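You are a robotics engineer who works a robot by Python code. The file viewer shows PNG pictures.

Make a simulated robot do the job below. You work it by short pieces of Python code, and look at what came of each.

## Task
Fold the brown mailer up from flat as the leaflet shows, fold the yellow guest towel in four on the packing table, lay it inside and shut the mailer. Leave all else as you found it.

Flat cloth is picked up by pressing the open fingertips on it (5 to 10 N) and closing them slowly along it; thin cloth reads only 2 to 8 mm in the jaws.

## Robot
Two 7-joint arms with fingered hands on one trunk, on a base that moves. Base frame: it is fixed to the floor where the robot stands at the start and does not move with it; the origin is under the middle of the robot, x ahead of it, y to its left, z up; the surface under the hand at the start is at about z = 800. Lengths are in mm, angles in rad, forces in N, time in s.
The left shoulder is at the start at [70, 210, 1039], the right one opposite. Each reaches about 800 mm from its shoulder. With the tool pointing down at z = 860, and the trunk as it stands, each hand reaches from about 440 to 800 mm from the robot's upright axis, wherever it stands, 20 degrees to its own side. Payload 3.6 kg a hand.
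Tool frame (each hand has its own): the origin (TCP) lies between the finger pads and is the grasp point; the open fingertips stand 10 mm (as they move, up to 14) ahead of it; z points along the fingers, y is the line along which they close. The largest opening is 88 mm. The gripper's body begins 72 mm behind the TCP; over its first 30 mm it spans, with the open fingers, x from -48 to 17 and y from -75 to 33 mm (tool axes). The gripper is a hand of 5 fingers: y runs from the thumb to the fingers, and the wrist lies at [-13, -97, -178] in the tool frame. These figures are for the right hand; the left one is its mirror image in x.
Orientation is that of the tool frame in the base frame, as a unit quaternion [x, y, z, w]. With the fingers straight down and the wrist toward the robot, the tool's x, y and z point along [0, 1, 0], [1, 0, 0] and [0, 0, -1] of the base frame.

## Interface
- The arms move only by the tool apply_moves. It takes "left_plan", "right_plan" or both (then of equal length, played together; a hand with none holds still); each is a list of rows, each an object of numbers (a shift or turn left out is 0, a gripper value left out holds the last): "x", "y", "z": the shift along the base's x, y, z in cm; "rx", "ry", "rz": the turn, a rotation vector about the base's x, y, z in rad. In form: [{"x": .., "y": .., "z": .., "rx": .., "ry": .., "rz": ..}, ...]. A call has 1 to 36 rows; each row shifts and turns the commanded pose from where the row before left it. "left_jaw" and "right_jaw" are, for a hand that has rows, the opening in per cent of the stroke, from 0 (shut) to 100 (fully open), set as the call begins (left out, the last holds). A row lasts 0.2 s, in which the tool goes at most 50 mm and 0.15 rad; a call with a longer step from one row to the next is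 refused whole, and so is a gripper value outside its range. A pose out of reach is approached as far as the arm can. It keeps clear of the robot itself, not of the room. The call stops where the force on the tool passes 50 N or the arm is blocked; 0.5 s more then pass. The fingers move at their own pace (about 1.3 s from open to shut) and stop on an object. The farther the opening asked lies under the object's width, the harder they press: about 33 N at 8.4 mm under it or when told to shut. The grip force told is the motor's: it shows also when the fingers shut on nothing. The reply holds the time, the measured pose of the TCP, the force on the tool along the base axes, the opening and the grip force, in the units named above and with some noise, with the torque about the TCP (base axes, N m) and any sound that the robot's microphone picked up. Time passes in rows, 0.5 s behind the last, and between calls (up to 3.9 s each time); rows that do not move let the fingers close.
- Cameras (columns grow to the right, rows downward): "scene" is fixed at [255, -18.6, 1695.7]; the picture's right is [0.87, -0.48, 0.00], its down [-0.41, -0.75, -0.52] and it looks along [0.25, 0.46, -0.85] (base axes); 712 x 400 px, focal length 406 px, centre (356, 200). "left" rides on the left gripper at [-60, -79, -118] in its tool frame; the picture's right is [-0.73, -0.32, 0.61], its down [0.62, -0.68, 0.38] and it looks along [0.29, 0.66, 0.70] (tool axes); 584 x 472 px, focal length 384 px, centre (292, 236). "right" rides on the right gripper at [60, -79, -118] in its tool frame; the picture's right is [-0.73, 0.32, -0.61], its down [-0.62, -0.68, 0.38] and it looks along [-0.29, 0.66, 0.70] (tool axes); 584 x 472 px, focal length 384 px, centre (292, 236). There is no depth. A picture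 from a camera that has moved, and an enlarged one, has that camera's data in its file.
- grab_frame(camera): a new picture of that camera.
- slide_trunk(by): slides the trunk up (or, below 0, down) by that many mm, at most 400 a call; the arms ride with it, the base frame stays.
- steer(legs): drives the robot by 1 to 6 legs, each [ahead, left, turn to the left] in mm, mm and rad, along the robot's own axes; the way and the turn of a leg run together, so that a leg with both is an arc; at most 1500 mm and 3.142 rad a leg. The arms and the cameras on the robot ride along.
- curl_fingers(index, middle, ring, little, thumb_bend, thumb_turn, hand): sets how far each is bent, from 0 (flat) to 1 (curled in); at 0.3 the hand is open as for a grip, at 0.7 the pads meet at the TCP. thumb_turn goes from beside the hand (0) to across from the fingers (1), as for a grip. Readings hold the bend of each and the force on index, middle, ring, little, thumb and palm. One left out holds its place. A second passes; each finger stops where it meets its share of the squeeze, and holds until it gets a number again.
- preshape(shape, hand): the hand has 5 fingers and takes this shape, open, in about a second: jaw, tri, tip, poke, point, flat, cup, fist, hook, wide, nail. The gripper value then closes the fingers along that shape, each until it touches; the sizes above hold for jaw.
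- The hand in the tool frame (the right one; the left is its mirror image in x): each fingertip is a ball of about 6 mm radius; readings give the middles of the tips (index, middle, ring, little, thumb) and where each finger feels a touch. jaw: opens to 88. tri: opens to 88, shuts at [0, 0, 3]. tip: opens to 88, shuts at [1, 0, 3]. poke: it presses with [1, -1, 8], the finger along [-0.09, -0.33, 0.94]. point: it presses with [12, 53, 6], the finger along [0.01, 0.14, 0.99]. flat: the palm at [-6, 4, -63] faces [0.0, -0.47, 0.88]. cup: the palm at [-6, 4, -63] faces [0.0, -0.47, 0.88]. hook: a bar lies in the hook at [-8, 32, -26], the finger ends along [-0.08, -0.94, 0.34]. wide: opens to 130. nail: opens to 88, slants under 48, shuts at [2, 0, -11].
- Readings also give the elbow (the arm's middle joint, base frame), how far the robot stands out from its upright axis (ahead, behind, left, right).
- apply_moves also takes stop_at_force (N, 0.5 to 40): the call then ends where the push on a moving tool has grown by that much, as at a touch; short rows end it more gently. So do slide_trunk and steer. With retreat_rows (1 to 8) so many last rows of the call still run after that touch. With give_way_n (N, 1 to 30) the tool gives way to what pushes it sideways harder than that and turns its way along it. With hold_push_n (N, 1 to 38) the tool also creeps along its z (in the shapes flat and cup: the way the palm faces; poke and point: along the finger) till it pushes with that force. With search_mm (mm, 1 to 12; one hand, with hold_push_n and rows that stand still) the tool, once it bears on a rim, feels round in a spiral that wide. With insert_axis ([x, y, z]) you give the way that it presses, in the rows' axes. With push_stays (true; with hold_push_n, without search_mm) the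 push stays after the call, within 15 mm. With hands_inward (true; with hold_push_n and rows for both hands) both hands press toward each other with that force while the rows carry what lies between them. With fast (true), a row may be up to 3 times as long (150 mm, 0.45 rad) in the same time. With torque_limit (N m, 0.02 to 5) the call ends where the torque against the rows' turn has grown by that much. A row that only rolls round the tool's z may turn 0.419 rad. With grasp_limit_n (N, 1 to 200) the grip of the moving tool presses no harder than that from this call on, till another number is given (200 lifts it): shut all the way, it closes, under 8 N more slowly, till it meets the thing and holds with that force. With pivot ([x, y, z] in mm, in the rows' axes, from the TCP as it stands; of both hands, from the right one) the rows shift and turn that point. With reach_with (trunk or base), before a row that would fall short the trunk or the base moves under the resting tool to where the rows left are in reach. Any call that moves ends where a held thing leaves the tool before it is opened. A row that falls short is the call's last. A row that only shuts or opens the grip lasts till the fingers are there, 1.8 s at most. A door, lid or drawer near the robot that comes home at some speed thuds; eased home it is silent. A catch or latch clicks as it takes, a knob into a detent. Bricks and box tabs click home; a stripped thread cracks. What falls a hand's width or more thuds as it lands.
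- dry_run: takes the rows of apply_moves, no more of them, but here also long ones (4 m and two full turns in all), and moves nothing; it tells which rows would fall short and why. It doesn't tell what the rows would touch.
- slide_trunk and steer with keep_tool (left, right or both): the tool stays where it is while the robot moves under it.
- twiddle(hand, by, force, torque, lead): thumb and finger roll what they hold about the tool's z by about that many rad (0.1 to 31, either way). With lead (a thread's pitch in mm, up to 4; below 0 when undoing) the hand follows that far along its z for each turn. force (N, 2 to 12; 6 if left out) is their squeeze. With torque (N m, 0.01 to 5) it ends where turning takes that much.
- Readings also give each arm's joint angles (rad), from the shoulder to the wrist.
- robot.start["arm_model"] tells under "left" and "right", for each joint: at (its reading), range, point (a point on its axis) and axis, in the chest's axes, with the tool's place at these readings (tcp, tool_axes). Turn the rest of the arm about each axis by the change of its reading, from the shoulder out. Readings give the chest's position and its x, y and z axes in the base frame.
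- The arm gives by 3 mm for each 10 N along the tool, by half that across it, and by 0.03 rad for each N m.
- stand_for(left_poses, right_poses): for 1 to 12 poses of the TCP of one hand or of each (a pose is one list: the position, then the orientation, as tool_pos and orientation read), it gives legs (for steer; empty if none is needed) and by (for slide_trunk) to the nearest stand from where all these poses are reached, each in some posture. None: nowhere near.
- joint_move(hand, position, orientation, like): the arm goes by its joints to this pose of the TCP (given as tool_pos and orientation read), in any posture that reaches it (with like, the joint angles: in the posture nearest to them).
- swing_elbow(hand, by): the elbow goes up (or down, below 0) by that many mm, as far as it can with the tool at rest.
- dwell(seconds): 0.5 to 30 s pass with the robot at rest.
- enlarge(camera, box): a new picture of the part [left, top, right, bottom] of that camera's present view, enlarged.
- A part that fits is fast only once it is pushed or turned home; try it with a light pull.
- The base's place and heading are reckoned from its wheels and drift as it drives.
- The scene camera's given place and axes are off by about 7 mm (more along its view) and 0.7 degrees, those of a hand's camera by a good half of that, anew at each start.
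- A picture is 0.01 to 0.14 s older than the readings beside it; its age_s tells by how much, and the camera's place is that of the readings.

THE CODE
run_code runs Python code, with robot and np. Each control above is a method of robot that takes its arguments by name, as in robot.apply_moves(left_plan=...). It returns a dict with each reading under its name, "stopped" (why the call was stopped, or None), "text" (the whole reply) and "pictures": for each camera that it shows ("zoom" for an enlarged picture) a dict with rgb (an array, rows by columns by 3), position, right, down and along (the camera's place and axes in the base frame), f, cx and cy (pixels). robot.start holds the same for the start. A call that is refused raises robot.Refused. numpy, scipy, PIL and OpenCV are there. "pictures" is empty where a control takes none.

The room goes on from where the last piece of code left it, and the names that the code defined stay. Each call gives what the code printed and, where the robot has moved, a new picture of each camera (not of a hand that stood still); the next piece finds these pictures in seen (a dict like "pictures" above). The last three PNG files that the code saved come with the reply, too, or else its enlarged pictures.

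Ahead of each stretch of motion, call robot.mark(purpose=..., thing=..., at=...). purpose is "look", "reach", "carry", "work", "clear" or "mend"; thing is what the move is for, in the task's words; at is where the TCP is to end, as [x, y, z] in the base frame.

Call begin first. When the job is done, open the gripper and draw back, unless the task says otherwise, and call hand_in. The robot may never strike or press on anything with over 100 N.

Request:
begin()

```text
The code runs in /workdir/runs/start0.
clock: 0.0
left_tool_pos: [341.9, 418.1, 894.1]
left_orientation: [0.707, 0.707, -0.002, -0.001]
left_force: [-0.3, 0.3, 0.1]
left_torque: [0.03, 0.02, -0.01]
left_gripper_width: 87.6
left_gripper_force: 0.1
left_shape: jaw
left_bend: [0.3, 0.3, 0.3, 0.3, 0.3, 0.97]
left_finger forces: [0.0, 0.0, 0.1, 0.0, 0.1, 0.1]
left_fingertips: [[-4.6, 48.3, 2.1], [9.8, 50.3, 3.0], [23.4, 50.1, -0.1], [35.4, 47.9, -16.3], [0.5, -49.5, 1.2]]
left_joint angles: [-0.817, 1.07, 1.194, 2.367, 1.33, -1.412, 0.323]
left_elbow: [-14.5, 487.7, 946.7]
right_tool_pos: [567.4, 42.6, 989.4]
right_orientation: [0.707, 0.707, -0.001, -0.001]
right_force: [0.2, 0.5, 0.6]
right_torque: [0.0, -0.02, 0.01]
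right_gripper_width: 87.5
right_gripper_force: 0.0
right_shape: jaw
right_bend: [0.3, 0.3, 0.3, 0.3, 0.3, 0.97]
right_finger forces: [0.0, 0.0, 0.0, 0.0, 0.0, 0.0]
right_fingertips: [[4.2, 49.1, 1.9], [-9.3, 50.0, 2.1], [-22.5, 49.9, 0.1], [-35.7, 48.1, -16.1], [0.2, -50.3, 0.8]]
right_joint angles: [1.948, 0.195, -1.658, 1.478, -1.824, 1.41, -1.827]
right_elbow: [354.7, -242.3, 1150.3]
trunk travel left (down, up): [-575.0, 365.0]
robot x, y, heading: [-2.0, 0.9, 0.002]
stands out: [631.0, 267.0, 560.0, 301.0]
chest position: [1.0, 0.8, 1038.8]
chest axes: [[1.0, 0.0, -0.002], [0.0, 1.0, -0.0016], [0.002, 0.0016, 1.0]]
at 0 s; pictures: scene, right, left
```

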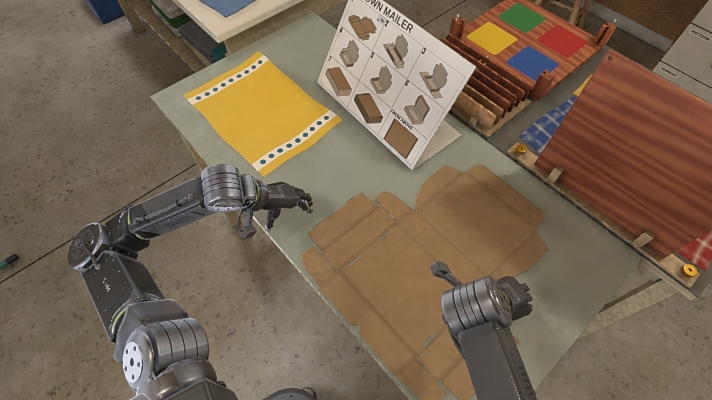

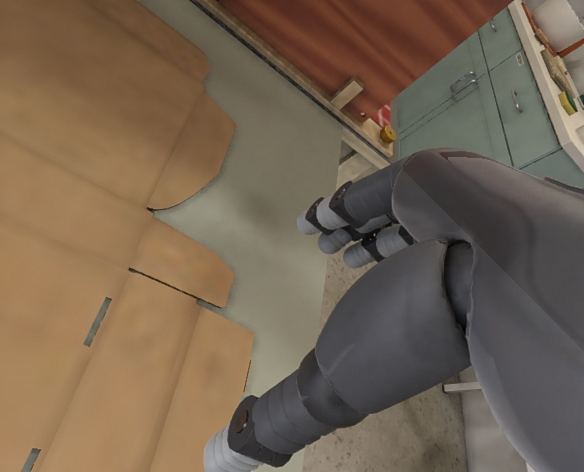

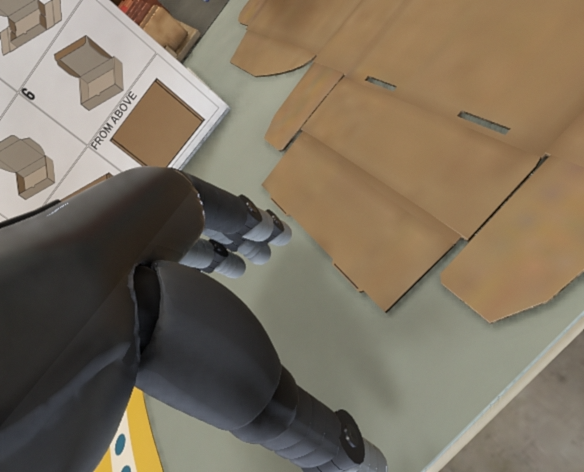

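```python
import numpy as np, json
from PIL import Image
print(robot.start.keys())
print({k:v for k,v in robot.start['pictures']['scene'].items() if k!='rgb'})
print(robot.start['arm_model'])
z=robot.enlarge(camera='scene', box=[310,0,490,175])
print({k:(v if k!='rgb' else v.shape) for k,v in z['pictures']['zoom'].items()})
Image.fromarray(z['pictures']['zoom']['rgb']).save('leaf.png')
z=robot.enlarge(camera='scene', box=[290,150,570,400])
Image.fromarray(z['pictures']['zoom']['rgb']).save('blank.png')
```

```text
dict_keys(['stopped', 'text', 'clock', 'left_tool_pos', 'left_orientation', 'left_force', 'left_torque', 'left_gripper_width', 'left_gripper_force', 'left_shape', 'left_bend', 'left_finger forces', 'left_fingertips', 'left_joint angles', 'left_elbow', 'right_tool_pos', 'right_orientation', 'right_force', 'right_torque', 'right_gripper_width', 'right_gripper_force', 'right_shape', 'right_bend', 'right_finger forces', 'right_fingertips', 'right_joint angles', 'right_elbow', 'trunk travel left (down, up)', 'robot x, y, heading', 'stands out', 'chest position', 'chest axes', 'pictures', 'arm_model'])
{'position': array([ 255. ,  -18.6, 1695.7]), 'right': array([ 0.8749, -0.4844,  0.    ]), 'down': array([-0.4135, -0.7469, -0.5207]), 'along': array([ 0.2522,  0.4555, -0.8538]), 'f': 405.7, 'cx': 356.0, 'cy': 200.0, 'age_s': 0.079}
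{'left': {'at': [-0.81629, 1.06989, 1.19415, 2.36667, 1.33046, -1.41267, 0.32341], 'range': [[-1.15192, 2.96706], [-0.40143, 2.56563], [-2.56563, 2.56563], [0.03491, 2.51327], [-2.86234, 2.86234], [-1.41372, 1.41372], [-3.00197, 3.00197]], 'point': [[67.9, 140.7, 0.5], [67.9, 208.6, 0.6], [35.8, 289.4, -29.6], [-14.6, 490.9, -91.6], [74.2, 488.7, -51.2], [240.8, 426.3, 35.9], [274.1, 426.4, -7.9]], 'axis': [[0.0, -1.0, -0.0016], [0.6864, 0.0012, -0.7272], [0.3492, -0.8776, 0.3283], [0.4037, -0.1752, -0.898], [-0.8412, 0.3148, -0.4396], [-0.2534, -0.9477, -0.194], [-0.6042, -0.0016, 0.7968]], 'slides': [False, False, False, False, False, False, False], 'tcp': [338.2, 414.1, -141.7], 'tool_axes': [[0.0001, 1.0, 0.002], [1.0, -0.0001, 0.003], [0.003, 0.002, -1.0]]}, 'right': {'at': [1.94744, 0.19583, -1.65719, 1.47829, -1.82457, 1.4111, -1.82684], 'range': [[-1.15192, 2.96706], [-0.40143, 2.56563], [-2.56563, 2.56563], [0.03491, 2.51327], [-2.86234, 2.86234], [-1.41372, 1.41372], [-3.00197, 3.00197]], 'point': [[67.9, -144.0, 0.1], [67.9, -211.9, -0.1], [151.8, -229.9, 33.3], [353.7, -243.4, 110.9], [407.0, -162.6, 123.9], [465.5, 26.5, 129.2], [498.7, 26.6, 85.3]], 'axis': [[0.0, -1.0, -0.0016], [0.3697, 0.0015, -0.9291], [0.9114, -0.1951, 0.3623], [-0.3527, 0.0832, 0.932], [0.2953, 0.955, 0.0265], [-0.7709, 0.2546, -0.5839], [0.6042, 0.0019, -0.7969]], 'slides': [False, False, False, False, False, False, False], 'tcp': [562.9, 39.5, -48.4], 'tool_axes': [[-0.0001, 1.0, 0.0023], [1.0, 0.0001, 0.003], [0.003, 0.0023, -1.0]]}}
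{'position': array([ 255. ,  -18.6, 1695.7]), 'right': array([ 0.8749, -0.4844,  0.    ]), 'down': array([-0.4135, -0.7469, -0.5207]), 'along': array([ 0.2522,  0.4555, -0.8538]), 'f': 927.3, 'cx': 255.4, 'cy': 457.1, 'age_s': 0.079, 'rgb': (400, 712, 3)}
at 0 s; pictures: leaf.png, blank.png
```

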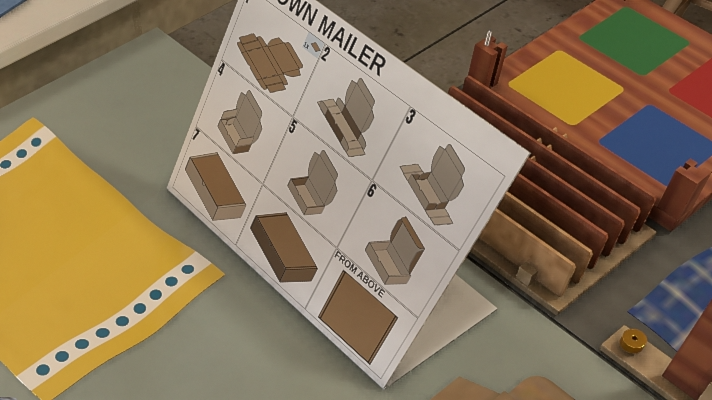

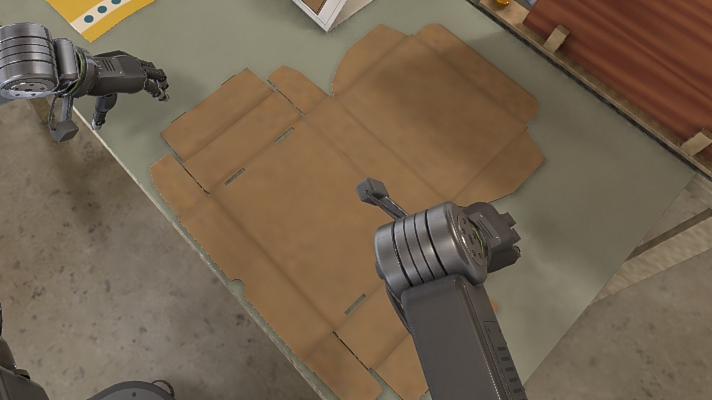

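```python
def zoom(cam, box, name=None):
    z=robot.enlarge(camera=cam, box=box)['pictures']['zoom']
    if name: Image.fromarray(z['rgb']).save(name)
    return z
zoom('scene',[335,5,425,75],'l1.png')
zoom('scene',[320,30,410,100],'l2.png')
zoom('scene',[375,45,465,125],'l3.png')
```

```text
at 0 s; pictures: l1.png, l2.png, l3.png
```

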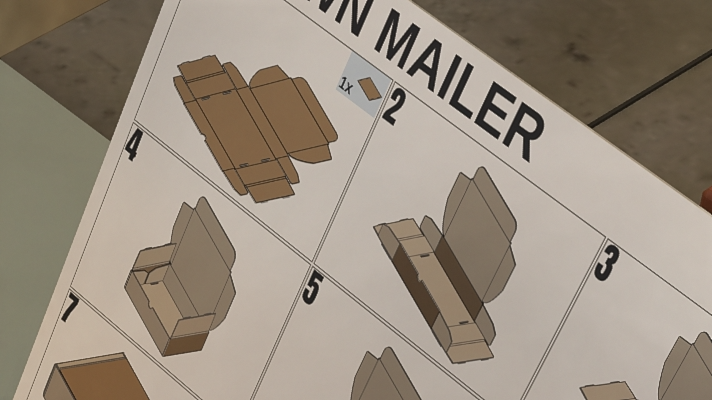

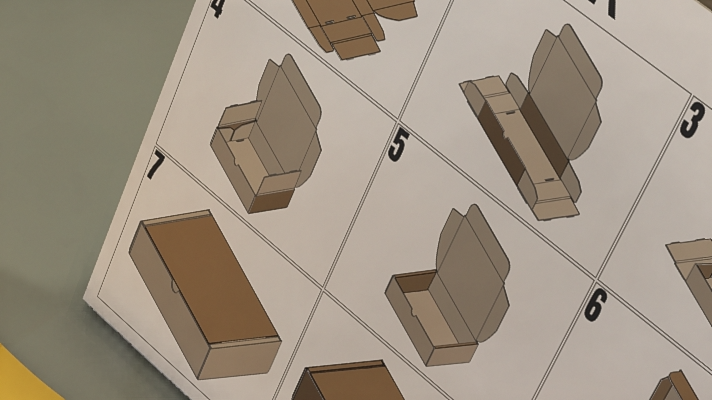

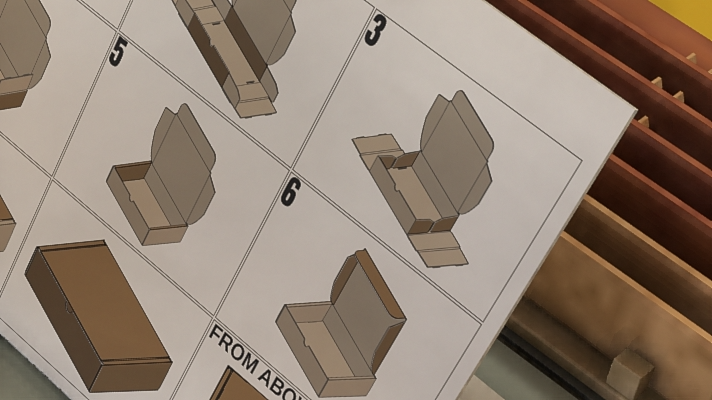

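```python
import cv2
from scipy.spatial.transform import Rotation as Rot
def proj(p,P):
    P=np.atleast_2d(np.array(P,float)); d=P-p['position']
    zc=d@p['along']
    return np.stack([p['cx']+p['f']*(d@p['right'])/zc, p['cy']+p['f']*(d@p['down'])/zc],-1)
def ray(p,u,v):
    d=p['along']+p['right']*(u-p['cx'])/p['f']+p['down']*(v-p['cy'])/p['f']
    return d/np.linalg.norm(d)
def bp(p,u,v,z=800):
    d=ray(p,u,v); t=(z-p['position'][2])/d[2]
    return p['position']+t*d
def tri(obs):
    A=np.zeros((3,3));b=np.zeros(3)
    for p,u,v in obs:
        d=ray(p,u,v);M=np.eye(3)-np.outer(d,d);A+=M;b+=M@p['position']
    X=np.linalg.solve(A,b)
    return X,[np.round(proj(p,X)[0]-[u,v],1) for p,u,v in obs]
def topview(pics,xr,yr,z=800,s=2.0,grid=50,name=None):
    # image: up = +x, left = +y
    H=int((xr[1]-xr[0])*s);W=int((yr[1]-yr[0])*s)
    xs=xr[1]-(np.arange(H)+.5)/s; ys=yr[1]-(np.arange(W)+.5)/s
    X,Y=np.meshgrid(xs,ys,indexing='ij')
    P=np.stack([X.ravel(),Y.ravel(),np.full(X.size,z)],-1)
    out=np.zeros((H,W,3),np.uint8)
    for p in pics:
        uv=proj(p,P).reshape(H,W,2).astype(np.float32)-0.5
        h,w=p['rgb'].shape[:2]
        m=(uv[...,0]>=0)&(uv[...,0]<=w-1)&(uv[...,1]>=0)&(uv[...,1]<=h-1)&(((P-p['position'])@p['along']).reshape(H,W)>0)
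        im=cv2.remap(np.ascontiguousarray(p['rgb']),uv[...,0],uv[...,1],cv2.INTER_CUBIC)
        out[m]=im[m]
    if grid:
        o=out.copy()
        for x in range(int(np.ceil(xr[0]/grid)*grid),int(xr[1])+1,grid):
            r=int((xr[1]-x)*s);cv2.line(o,(0,r),(W,r),(0,255,255),1);cv2.putText(out,str(x),(2,r-2),0,0.4,(255,255,255),1);cv2.putText(o,str(x),(2,r-2),0,0.4,(255,255,255),1)
        for y in range(int(np.ceil(yr[0]/grid)*grid),int(yr[1])+1,grid):
            c=int((yr[1]-y)*s);cv2.line(o,(c,0),(c,H),(0,255,255),1);cv2.putText(out,str(y),(c+2,12),0,0.4,(255,255,255),1);cv2.putText(o,str(y),(c+2,12),0,0.4,(255,255,255),1)
        out=cv2.addWeighted(out,0.75,o,0.25,0)
    if name: Image.fromarray(out).save(name)
    return out
def tiles(cam,box,w=120,h=67):
    L=[]
    x=box[0]
    while x<box[2]:
        y=box[1]
        while y<box[3]:
            x0=min(x,712-w);y0=min(y,400-h)
            L.append(zoom(cam,[x0,y0,x0+w,y0+h])); y+=h-3
        x+=w-3
    return L
T0=tiles('scene',[140,10,670,400],178,100)
S0=robot.start['pictures']
topview([S0['scene']]+T0,(200,900),(-200,950),s=1.1,name='top.png');
topview([S0['scene']]+T0,(250,800),(-150,480),s=2,name='top2.png');
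```

```text
at 0 s; pictures: top.png, top2.png
```

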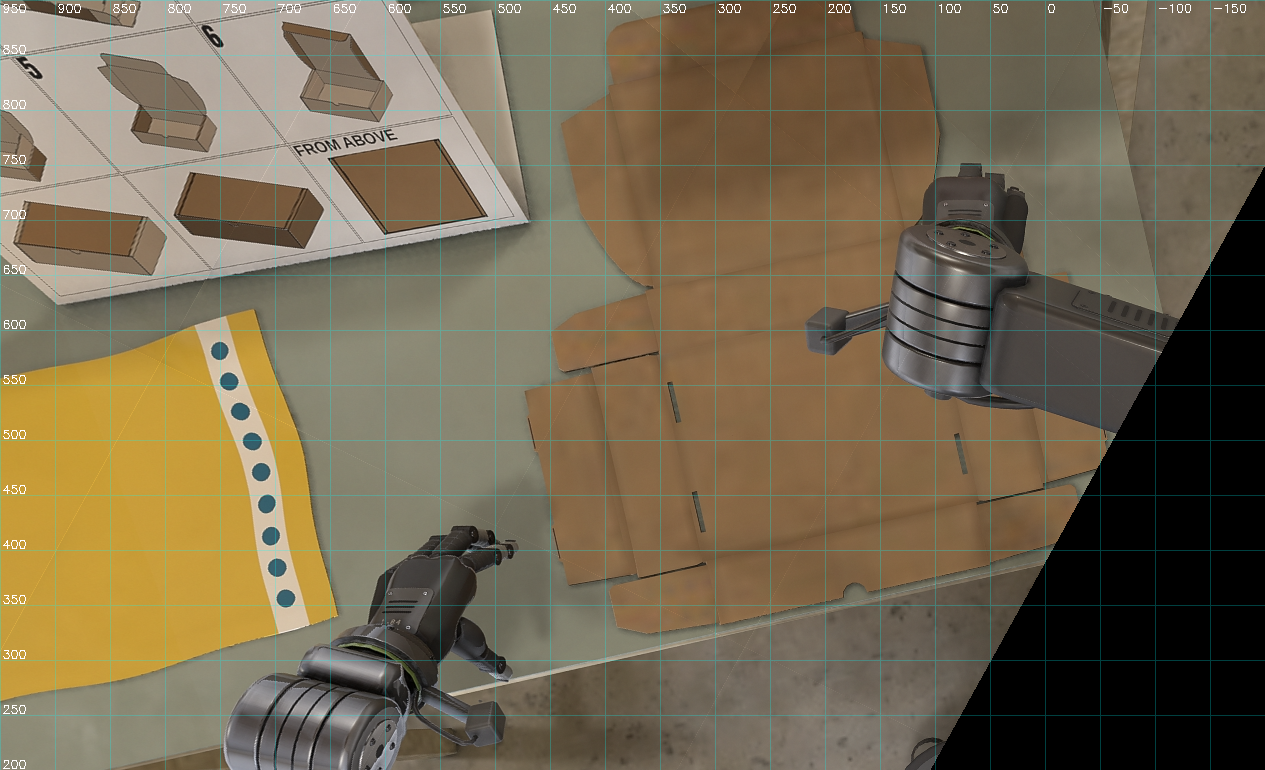

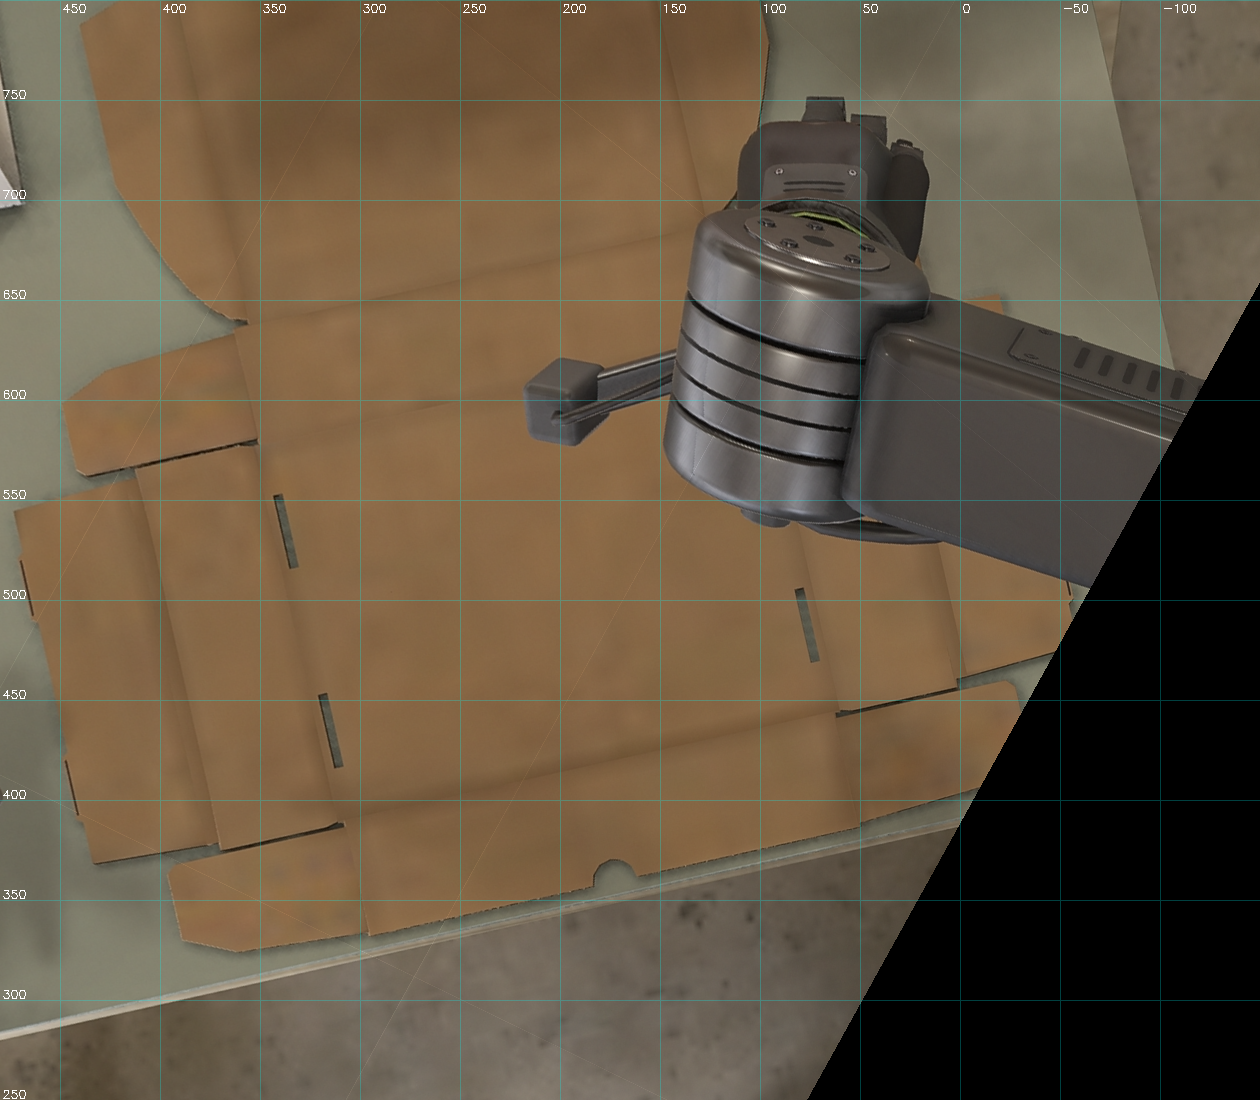

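```python
topview([S0['scene']]+T0,(100,1100),(-250,1350),s=0.8,grid=100,name='top.png');
# leaflet rectification
TL=tiles('scene',[312,0,480,172],118,66)
sc=S0['scene']
# corners in scene px
def fromzoom(u,v,f,cx,cy): return ((u-cx)/f*sc['f']+356,(v-cy)/f*sc['f']+200)
g=lambda u,v: fromzoom(u,v,927.3,255.4,457.1)
BL=g(167,189);BR=g(385,388);TR=g(529,153)
pBL=bp(sc,*BL,802);pBR=bp(sc,*BR,802);print(pBL,pBR)
e=(pBR-pBL);Wd=np.linalg.norm(e);e/=Wd
# top right: perpendicular to e
d=ray(sc,*TR);t=((pBR-sc['position'])@e)/(d@e);pTR=sc['position']+t*d;print(pTR)
up=pTR-pBR;Hh=np.linalg.norm(up);up/=Hh
s=3.0
W=int(Wd*s);H=int(Hh*s)
A,B=np.meshgrid(np.arange(W)/s,Hh-np.arange(H)/s)
P=pBL+A.ravel()[:,None]*e+B.ravel()[:,None]*up
out=np.zeros((H,W,3),np.uint8)
for p in TL:
    uv=proj(p,P).reshape(H,W,2).astype(np.float32)-.5
    m=(uv[...,0]>=0)&(uv[...,0]<=711)&(uv[...,1]>=0)&(uv[...,1]<=399)
    out[m]=cv2.remap(np.ascontiguousarray(p['rgb']),uv[...,0],uv[...,1],cv2.INTER_CUBIC)[m]
Image.fromarray(out).save('leaf.png');print(W,H)
```

```text
[621.43115837 893.35545845 802.        ] [699.4267049 467.6799221 802.       ]
[ 850.47260282  495.35571353 1066.02818933]
1298 916
at 0 s; pictures: top.png, leaf.png
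```

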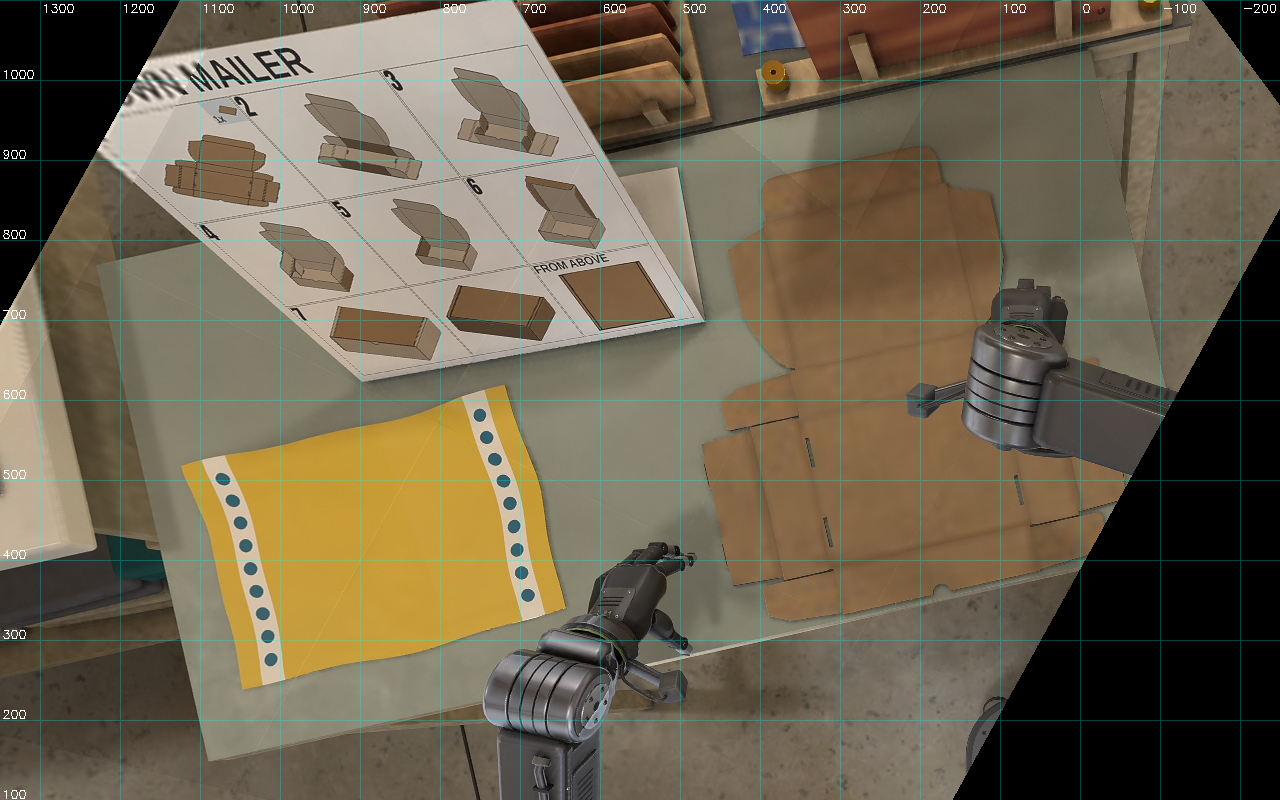

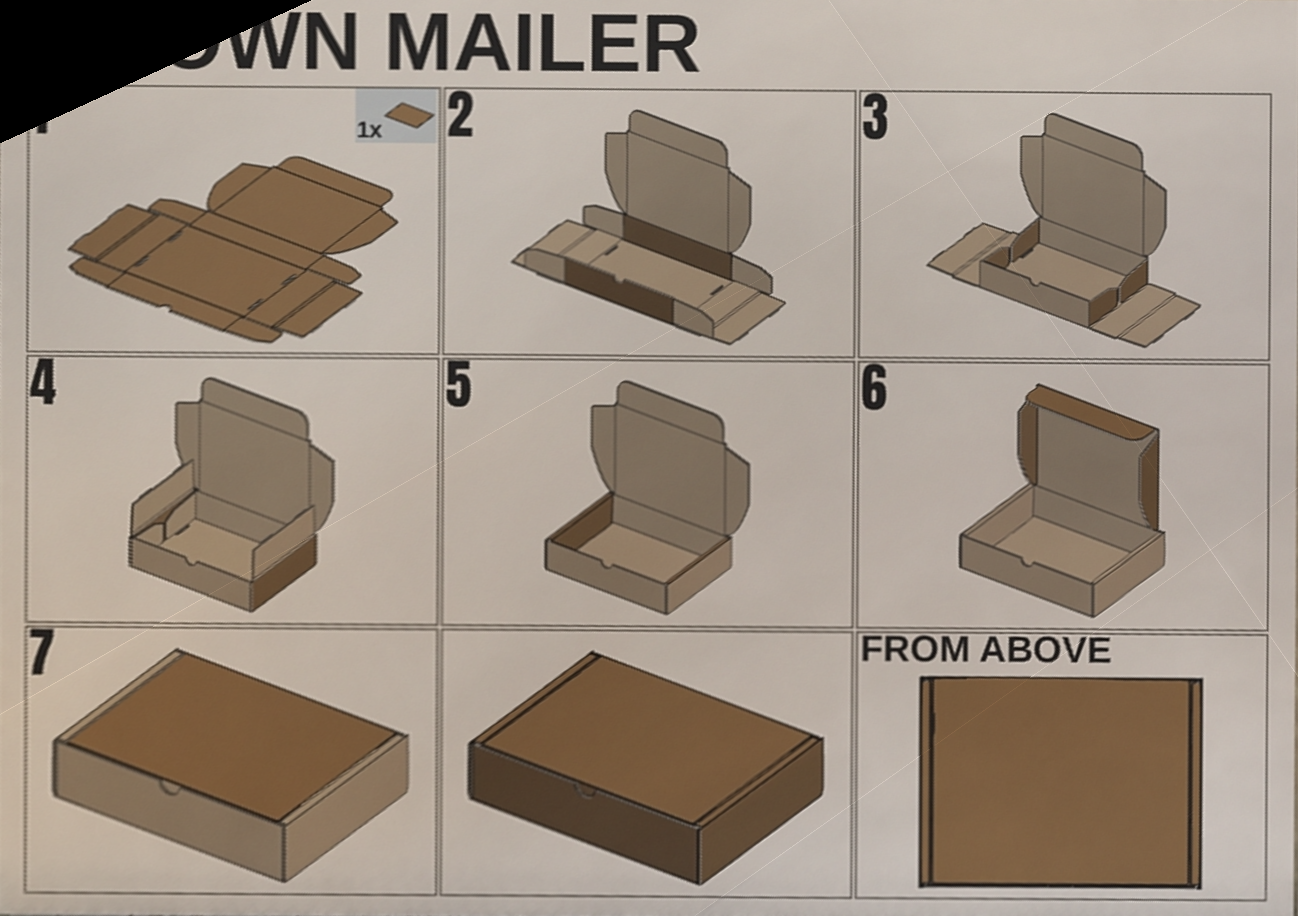

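```python
class Fr:
    def __init__(s,o,a):
        s.o=np.array(o,float);s.a=a;s.R=Rot.from_euler('z',a).as_matrix()
    def w(s,P): return np.array(P,float)@s.R.T+s.o
    def l(s,P): return (np.array(P,float)-s.o)@s.R
def fview(pics,F,xr,yr,z=0,s=2.0,grid=50,name=None):
    q=[dict(p,position=F.l(p['position']),right=p['right']@F.R,down=p['down']@F.R,along=p['along']@F.R) for p in pics]
    return topview(q,xr,yr,z,s,grid,name)
B=Fr([511,206.5,800],np.radians(12.3))
fview([S0['scene']]+T0,B,(-180,420),(-290,290),z=2,s=2,name='a.png')
TLh=[S0['left']]+[zoom('left',[x,y,x+195,y+158]) for x in (0,194,389) for y in (0,157,314)]
TRh=[S0['right']]+[zoom('right',[x,y,x+195,y+158]) for x in (0,194,389) for y in (0,157,314)]
fview(TLh,B,(-180,270),(0,290),z=2,s=2.6,name='b.png')
fview(TRh,B,(-100,420),(-290,0),z=2,s=2.3,name='c.png');
```

```text
at 0 s; pictures: a.png, b.png, c.png
```

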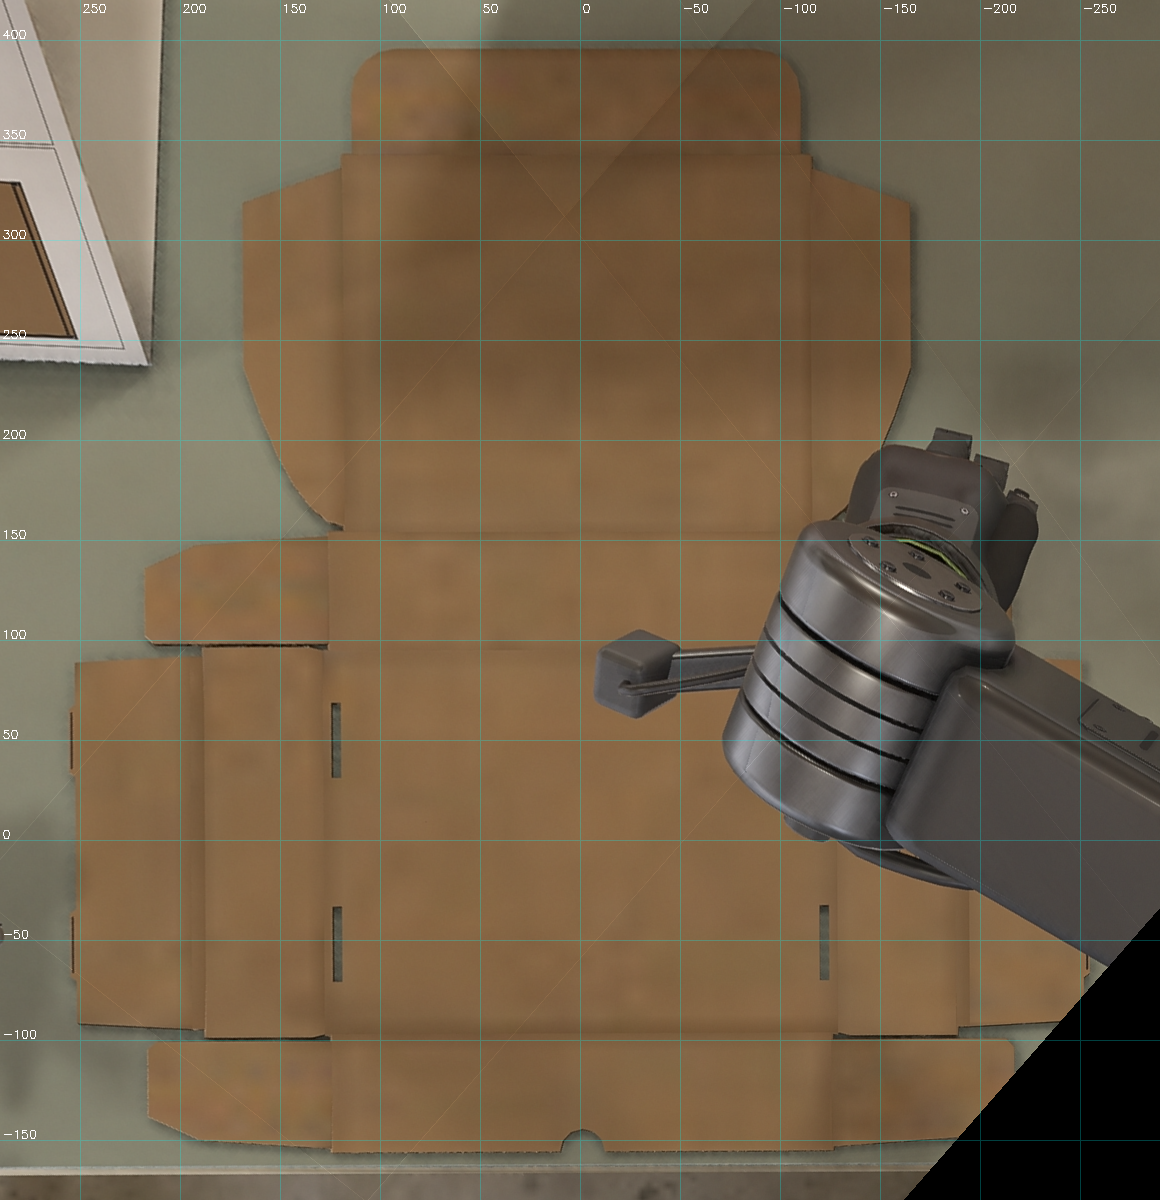

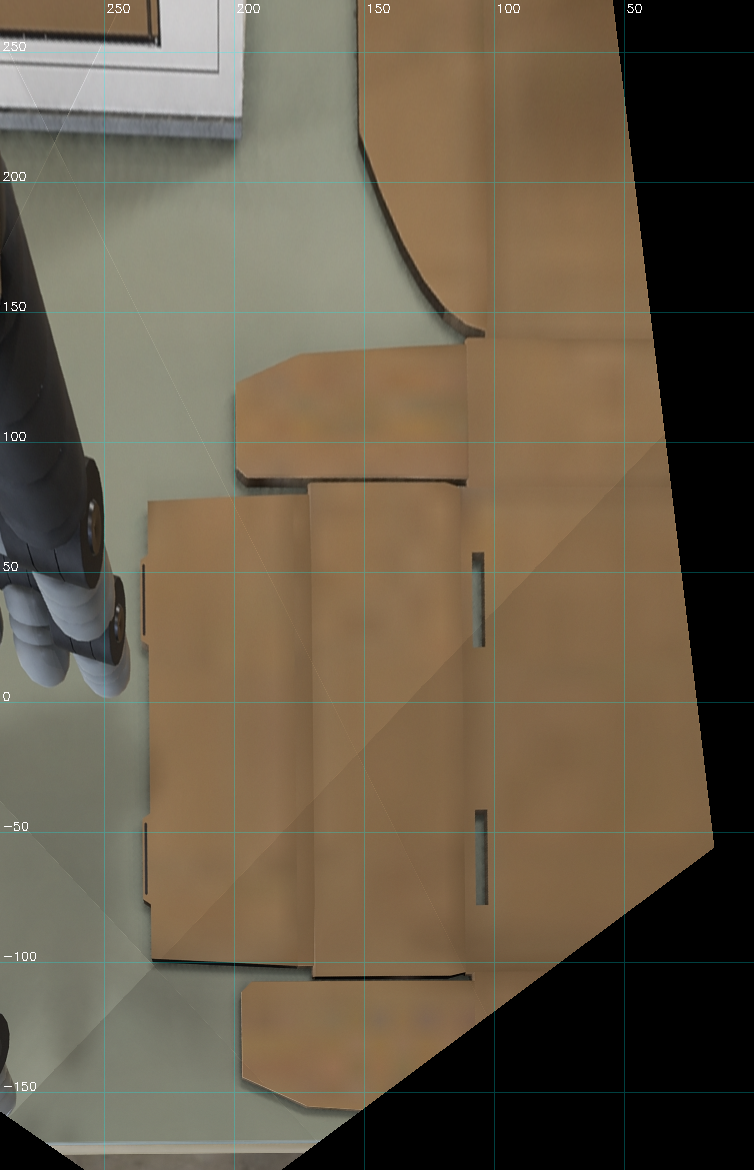

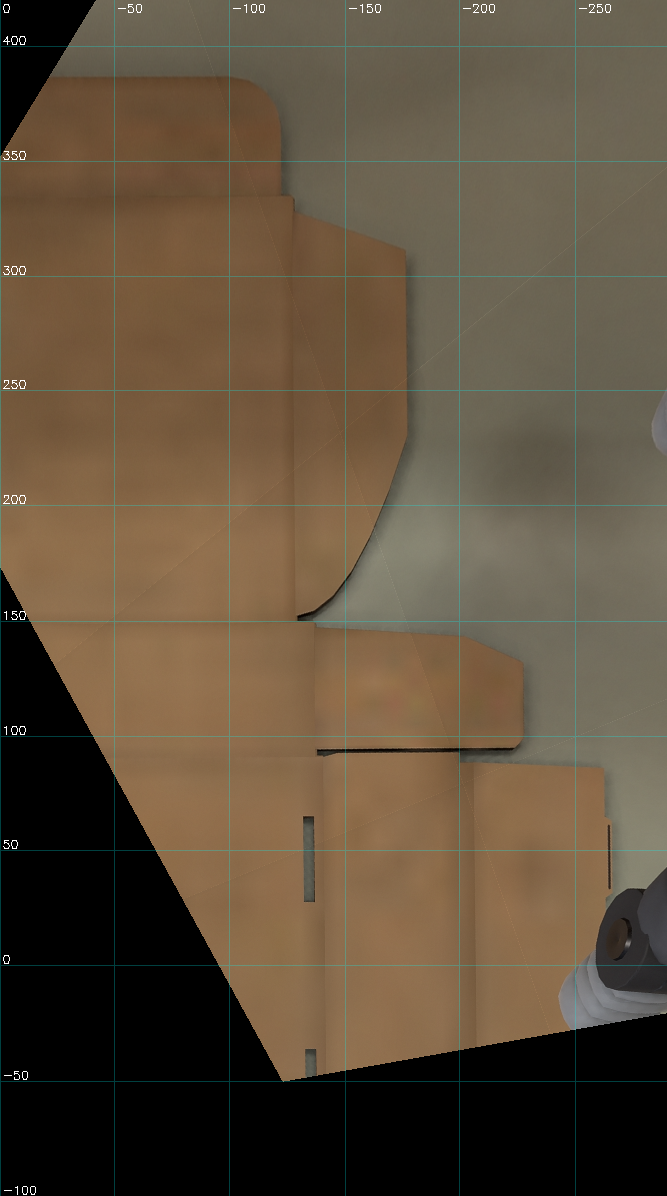

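```python
zoom('scene',[205,160,325,245],'a.png')
zoom('left',[200,180,310,290],'b.png')
zoom('left',[320,220,480,340],'c.png');
```

```text
at 0 s; pictures: a.png, b.png, c.png
```

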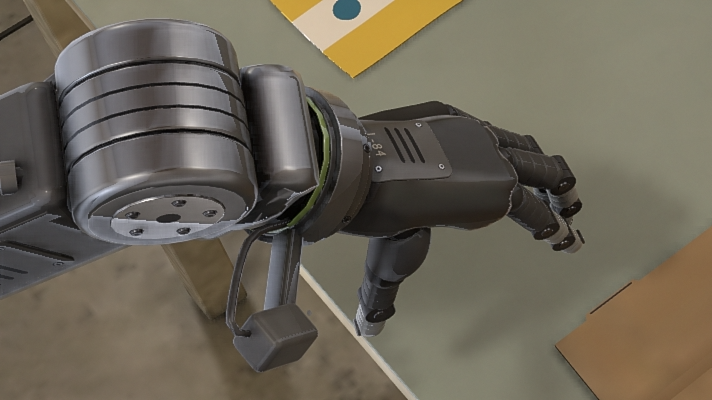

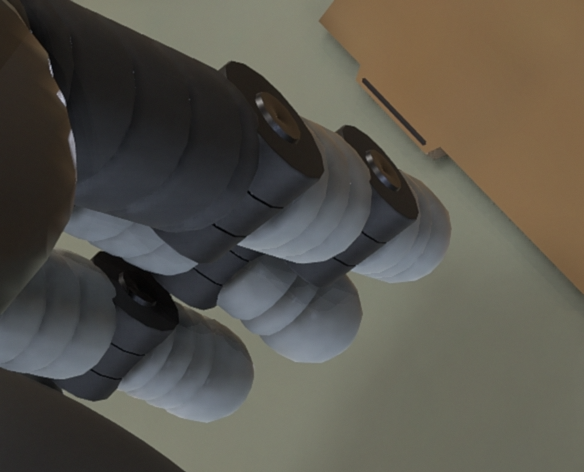

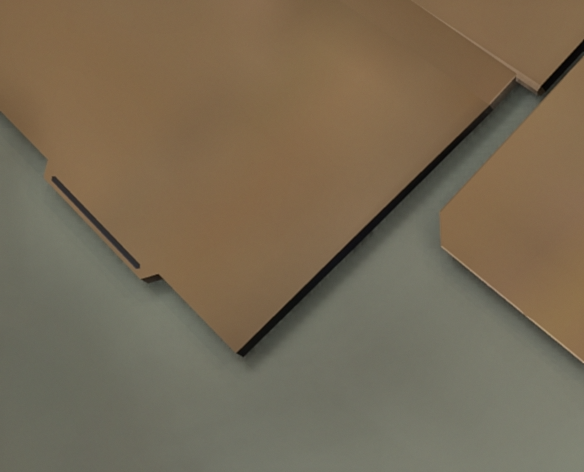

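```python
z=zoom('left',[320,220,480,340]); 
a=bp(z,238,351,802); print(B.l(a), z['f'], B.l(z['position']))
for t in (1,1.5,2,3): print(t,proj(z,a-[0,0,t]))
z=zoom('left',[370,290,410,322],'a.png'); print(z['f']); 
for t in (0,1,1.5,2,3): print(t,proj(z,a-[0,0,t]))
AM=robot.start['arm_model']
def fk(hand,q,full=False):
    m=AM[hand];R=np.eye(3);t=np.zeros(3);pts=[];axs=[]
    for i in range(7):
        p=np.array(m['point'][i]);ax=np.array(m['axis'][i]);ax=ax/np.linalg.norm(ax)
        pts.append(R@p+t);axs.append(R@ax)
        Ri=Rot.from_rotvec(ax*(q[i]-m['at'][i])).as_matrix()
        t=t+R@(p-Ri@p);R=R@Ri
    P=R@np.array(m['tcp'])+t; T=R@np.array(m['tool_axes']).T
    return (P,T,np.array(pts),np.array(axs)) if full else (P,T)
for h in('left','right'):
    P,T,pts,axs=fk(h,AM[h]['at'],True); print(h,np.round((pts-P)@T,1),np.round(axs@T,3))
print(robot.dry_run(left_plan=[{'x':5,'y':-15}])['text'])
zoom('right',[215,270,275,400],'b.png')
zoom('left',[225,55,335,150],'c.png');
```

```text
[-98.66765351 231.22757823   2.        ] 1401.4 [-209.79150198  200.08479627  213.1       ]
1 [[240.62832004 352.5133025 ]]
1.5 [[241.95284279 353.25849265]]
2 [[243.27337136 354.00143564]]
3 [[245.90251805 355.48062067]]
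5605.5
0 [[221.84460392 316.44489204]]
1 [[232.48881688 322.43343597]]
1.5 [[237.78681336 325.4141434 ]]
2 [[243.06883343 328.38586234]]
3 [[253.58523259 334.30249691]]
left [[-273.1 -269.8 -143.6]
 [-205.2 -269.9 -143.5]
 [-124.5 -302.1 -113.3]
 [  76.9 -352.7  -51. ]
 [  74.8 -263.7  -91.1]
 [  12.5  -96.9 -177.9]
 [  12.6  -63.7 -134. ]] [[-1.     0.    -0.   ]
 [-0.     0.684  0.729]
 [-0.877  0.35  -0.329]
 [-0.177  0.401  0.899]
 [ 0.314 -0.843  0.438]
 [-0.948 -0.254  0.191]
 [-0.    -0.602 -0.799]]
right [[-183.3 -494.9  -50.4]
 [-251.2 -494.9  -50.4]
 [-269.2 -410.9  -83.6]
 [-282.5 -208.8 -160.6]
 [-201.7 -155.4 -173.2]
 [ -12.6  -96.9 -177.9]
 [ -12.6  -63.8 -133.9]] [[-1.    -0.    -0.001]
 [-0.001  0.367  0.93 ]
 [-0.194  0.912 -0.36 ]
 [ 0.085 -0.35  -0.933]
 [ 0.955  0.295 -0.023]
 [ 0.253 -0.773  0.582]
 [ 0.     0.602  0.799]]
left hand would fall short: row 1 (row 1: joint 4 at its end (1 is at the shoulder); short by 42.0 mm and 0.0 rad; the last pose is in reach with the trunk moved by -50.0 mm; with reach_with the robot looks for a place from which the rows are in reach)
left fingertips at the last pose, as now bent (base frame): [[440.0, 261.0, 894.0], [441.0, 275.0, 893.0], [441.0, 289.0, 896.0], [439.0, 302.0, 912.0], [341.0, 266.0, 895.0]]
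at 0 s; pictures: scene, a.png, b.png, c.png
```

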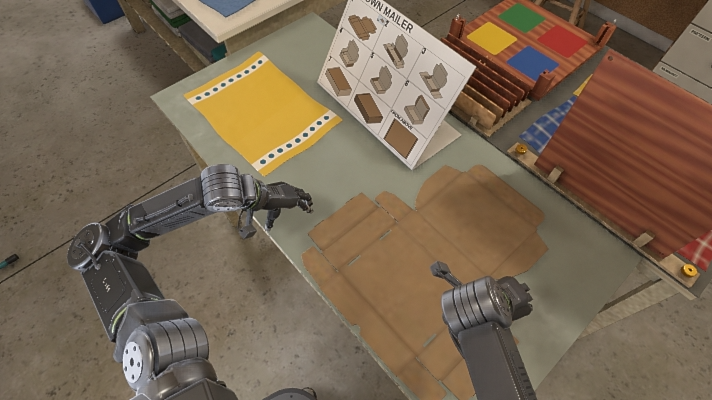

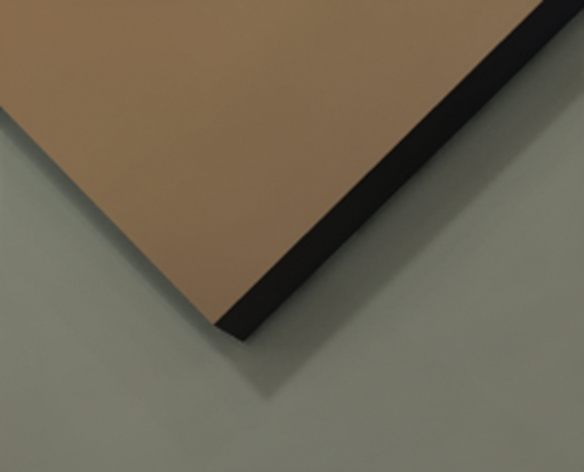

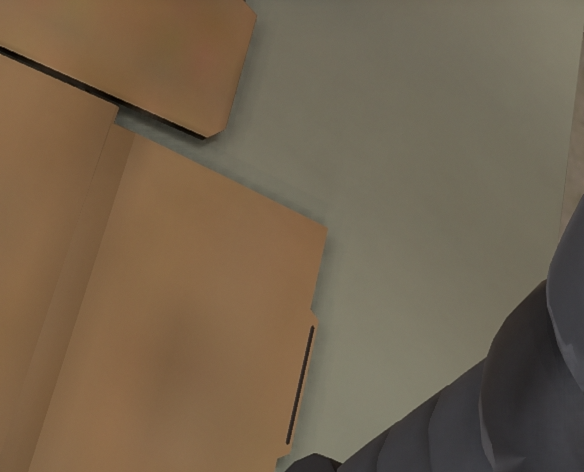

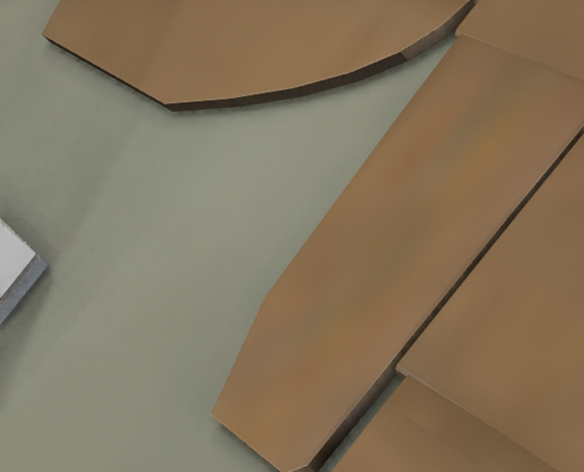

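```python
R0=np.array([[0,1,0],[1,0,0],[0,0,-1.]])
def ori(yaw=0,pitch=0,roll=0):
    # degrees; pitch>0 lifts fingers (tool z swings forward); roll about forward axis
    return Rot.from_euler('ZYX',[yaw,-pitch,roll],degrees=True).as_matrix()@R0
def ik(hand,P,T,q0=None,it=120):
    m=AM[hand];rg=np.array(m['range']);mid=rg.mean(1);hw=(rg[:,1]-rg[:,0])/2
    q=np.array(q0 if q0 is not None else m['at'],float)
    for k in range(it):
        p,t,pts,ax=fk(hand,q,True)
        e=np.r_[(P-p)/300,Rot.from_matrix(T@t.T).as_rotvec()]
        J=np.vstack([np.cross(ax,p-pts).T/300,ax.T])
        Ji=J.T@np.linalg.inv(J@J.T+1e-3*np.eye(6))
        u=(q-mid)/hw
        g=-0.3*u**5
        dq=Ji@e+((np.eye(7)-np.linalg.pinv(J)@J)@g if k<it-10 else 0)
        n=np.abs(dq).max()
        if n>0.3:dq*=0.3/n
        q=np.clip(q+dq,rg[:,0],rg[:,1])
        if np.linalg.norm(e)<1e-3 and n<3e-3:break
    p,t,pts,ax=fk(hand,q,True)
    err=np.linalg.norm(P-p)+300*np.linalg.norm(Rot.from_matrix(T@t.T).as_rotvec())
    return q,err,np.minimum(q-rg[:,0],rg[:,1]-q).min(),pts
flat_tip=np.array([0,89,-16.])
def tp(tip,T,off): return np.array(tip,float)-T@off
# poses relative to box origin after the drag (table edge at x=-53)
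poses=[('left','drag0',np.array([75,60,8.]),ori(-15)),('left','hold',np.array([-35,60,8.]),ori(0)),('left','lever',np.array([-35,60,10.]),ori(0,10))]
for nm,tip,o in [('lid0',[230,-150,8],ori(80,10)),('lid90',[105,-150,150],ori(90,0)),('lid120',[25,-150,135],ori(90,0)),
  ('front0',[-140,-50,-12],ori(20,10)),('front130',[-70,-50,40],ori(20,0)),('earF',[-106,-190,35],ori(60,-10)),('earB',[106,-195,35],ori(110,-10)),
  ('side0',[-78,-240,-12],ori(90,10)),('side90',[0,-135,105],ori(90,0))]:
    poses.append(('right',nm,tp(tip,o,flat_tip),o))
poses.append(('right','squeeze',np.array([0,-126,25.]),ori(90)))
for D in (400,470,530):
  for H in (1100,1200,1280):
    s=''
    for h,nm,P,T in poses:
        best=None
        for q0 in ([0.5,0.8,1.0*(1 if h=='left' else -1),1.6,0,0,0],AM[h]['at']):
            q,err,mg,pts=ik(h,P+[D+53,0,800-H],T,q0)
            sc_=mg if err<3 else -err/100
            if best is None or sc_>best:best=sc_
        s+=f' {nm}:{best:.2f}'
    print(D,H,s)
```

```text
400 1100  drag0:0.30 hold:-0.93 lever:-0.05 lid0:-0.37 lid90:0.16 lid120:0.25 front0:-0.92 front130:-1.07 earF:0.05 earB:0.00 side0:0.39 side90:0.32 squeeze:0.53
400 1200  drag0:0.34 hold:0.05 lever:0.23 lid0:-0.76 lid90:0.26 lid120:0.37 front0:0.22 front130:0.05 earF:0.22 earB:0.02 side0:0.46 side90:0.45 squeeze:0.61
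400 1280  drag0:0.45 hold:0.26 lever:0.43 lid0:-1.16 lid90:0.32 lid120:0.45 front0:0.53 front130:0.32 earF:0.43 earB:-0.31 side0:0.44 side90:0.53 squeeze:0.66
470 1100  drag0:0.38 hold:-0.85 lever:-0.12 lid0:-1.15 lid90:-0.18 lid120:0.19 front0:-0.16 front130:0.04 earF:0.28 earB:-0.81 side0:0.30 side90:0.27 squeeze:0.47
470 1200  drag0:0.45 hold:0.05 lever:0.22 lid0:-1.49 lid90:0.04 lid120:0.29 front0:0.30 front130:0.13 earF:0.43 earB:-0.80 side0:0.33 side90:0.37 squeeze:0.53
470 1280  drag0:0.59 hold:0.27 lever:0.43 lid0:-1.79 lid90:-0.16 lid120:0.35 front0:0.60 front130:0.30 earF:0.62 earB:-0.99 side0:0.25 side90:0.43 squeeze:0.55
530 1100  drag0:0.44 hold:-0.94 lever:-0.08 lid0:-1.79 lid90:-0.72 lid120:0.06 front0:0.11 front130:0.24 earF:0.41 earB:-1.27 side0:0.20 side90:0.19 squeeze:0.36
530 1200  drag0:0.55 hold:0.14 lever:0.25 lid0:-2.08 lid90:-0.69 lid120:0.15 front0:0.41 front130:0.25 earF:0.57 earB:-1.49 side0:0.16 side90:0.27 squeeze:0.40
530 1280  drag0:0.44 hold:0.34 lever:0.47 lid0:-2.40 lid90:-0.81 lid120:0.13 front0:0.70 front130:0.35 earF:0.67 earB:-1.81 side0:-0.29 side90:0.28 squeeze:0.34
at 0 s; pictures: none, as the robot has not moved
```

```python
ST=dict(robot.start)
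def upd(r,show=True,hands=('left','right')):
    for k,v in r.items():
        if k not in('pictures',): ST[k]=v
    if show:
        if r.get('stopped'): print('STOPPED:',r['stopped'])
        ex=[l for l in r['text'].split('\n') if not any(l.startswith(p) for p in('left_','right_','clock','trunk travel','robot x','stands out','chest'))]
        print('t',r.get('clock'),' | '.join(ex))
        for h in hands:
            if h+'_tool_pos' in r:
                print(' ',h,'pos(B)',np.round(B.l(r[h+'_tool_pos']),1),'ypr',np.round(ypr(h),1),'F(B)',np.round(np.array(r[h+'_force'])@B.R,1),'w',r[h+'_gripper_width'],'ff',r[h+'_finger forces'])
    return r
def Tw(h): return Rot.from_quat(ST[h+'_orientation']).as_matrix()
def Pw(h): return np.array(ST[h+'_tool_pos'],float)
def ypr(h):
    e=Rot.from_matrix(B.R.T@Tw(h)@R0.T).as_euler('ZYX',degrees=True); return e*[1,-1,1]
def tips(h): return B.l(Pw(h)+np.array(ST[h+'_fingertips'])@Tw(h).T)
B=Fr([508.9,192.7,800],np.radians(12.3))
robot.mark(purpose='reach',thing='brown mailer',at=[570,260,810])
r=upd(robot.steer(legs=[[-20,77,0.213]]))
r=upd(robot.slide_trunk(by=190,keep_tool='both'))
print(r['text'])
```

```text
t 1.6 
  left pos(B) [-208.6  419.6   95.2] ypr [ 0.  -0.  -0.2] F(B) [-0.2  0.1  1.2] w 87.6 ff [0.0, 0.0, 0.0, 0.1, 0.0, 0.0]
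  right pos(B) [ 16.1  45.7 187.7] ypr [ 0.2 -0.1 -0.2] F(B) [ 0.1 -0.   0.1] w 87.5 ff [0.0, 0.1, 0.0, 0.0, 0.1, 0.0]
t 4.9 
  left pos(B) [-207.7  418.9   94.1] ypr [ 0.   0.1 -0.1] F(B) [ 0.1 -0.3 -0.2] w 87.6 ff [0.1, 0.1, 0.1, 0.0, 0.1, 0.0]
  right pos(B) [ 18.5  44.5 187. ] ypr [ 0.2 -0.3 -0.1] F(B) [-0.1 -0.7  0. ] w 87.5 ff [0.0, 0.0, 0.1, 0.0, 0.1, 0.1]
clock: 4.9
left_tool_pos: [216.7, 557.7, 894.1]
left_orientation: [0.627, 0.779, 0.0, 0.001]
left_force: [0.2, -0.3, -0.2]
left_torque: [-0.01, 0.02, 0.01]
left_gripper_width: 87.6
left_gripper_force: 0.0
left_shape: jaw
left_bend: [0.3, 0.3, 0.3, 0.3, 0.3, 0.97]
left_finger forces: [0.1, 0.1, 0.1, 0.0, 0.1, 0.0]
left_fingertips: [[-4.6, 48.3, 2.1], [9.8, 50.3, 3.0], [23.4, 50.1, -0.1], [35.4, 47.9, -16.3], [0.5, -49.5, 1.2]]
left_joint angles: [-0.873, 0.927, 0.602, 2.218, 0.869, -0.904, 0.272]
left_elbow: [-170.0, 521.1, 1097.9]
right_tool_pos: [517.5, 240.1, 987.0]
right_orientation: [0.626, 0.78, -0.002, -0.001]
right_force: [0.1, -0.7, 0.0]
right_torque: [-0.02, -0.01, 0.02]
right_gripper_width: 87.5
right_gripper_force: 0.0
right_shape: jaw
right_bend: [0.3, 0.3, 0.3, 0.3, 0.3, 0.97]
right_finger forces: [0.0, 0.0, 0.1, 0.0, 0.1, 0.1]
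right_fingertips: [[4.2, 49.1, 1.9], [-9.3, 50.0, 2.1], [-22.5, 49.9, 0.1], [-35.7, 48.1, -16.1], [0.2, -50.3, 0.8]]
right_joint angles: [1.66, 0.178, -1.876, 1.546, -2.15, 1.206, -1.576]
right_elbow: [392.7, -73.8, 1246.8]
trunk travel left (down, up): [-765.0, 175.0]
robot x, y, heading: [-28.4, 77.0, 0.215]
stands out: [631.0, 267.0, 538.0, 301.0]
chest position: [-27.0, 78.7, 1227.3]
chest axes: [[0.9767, 0.2148, -0.002], [-0.2148, 0.9767, -0.0015], [0.0016, 0.0019, 1.0]]
at 5 s; pictures: scene, right, left
```

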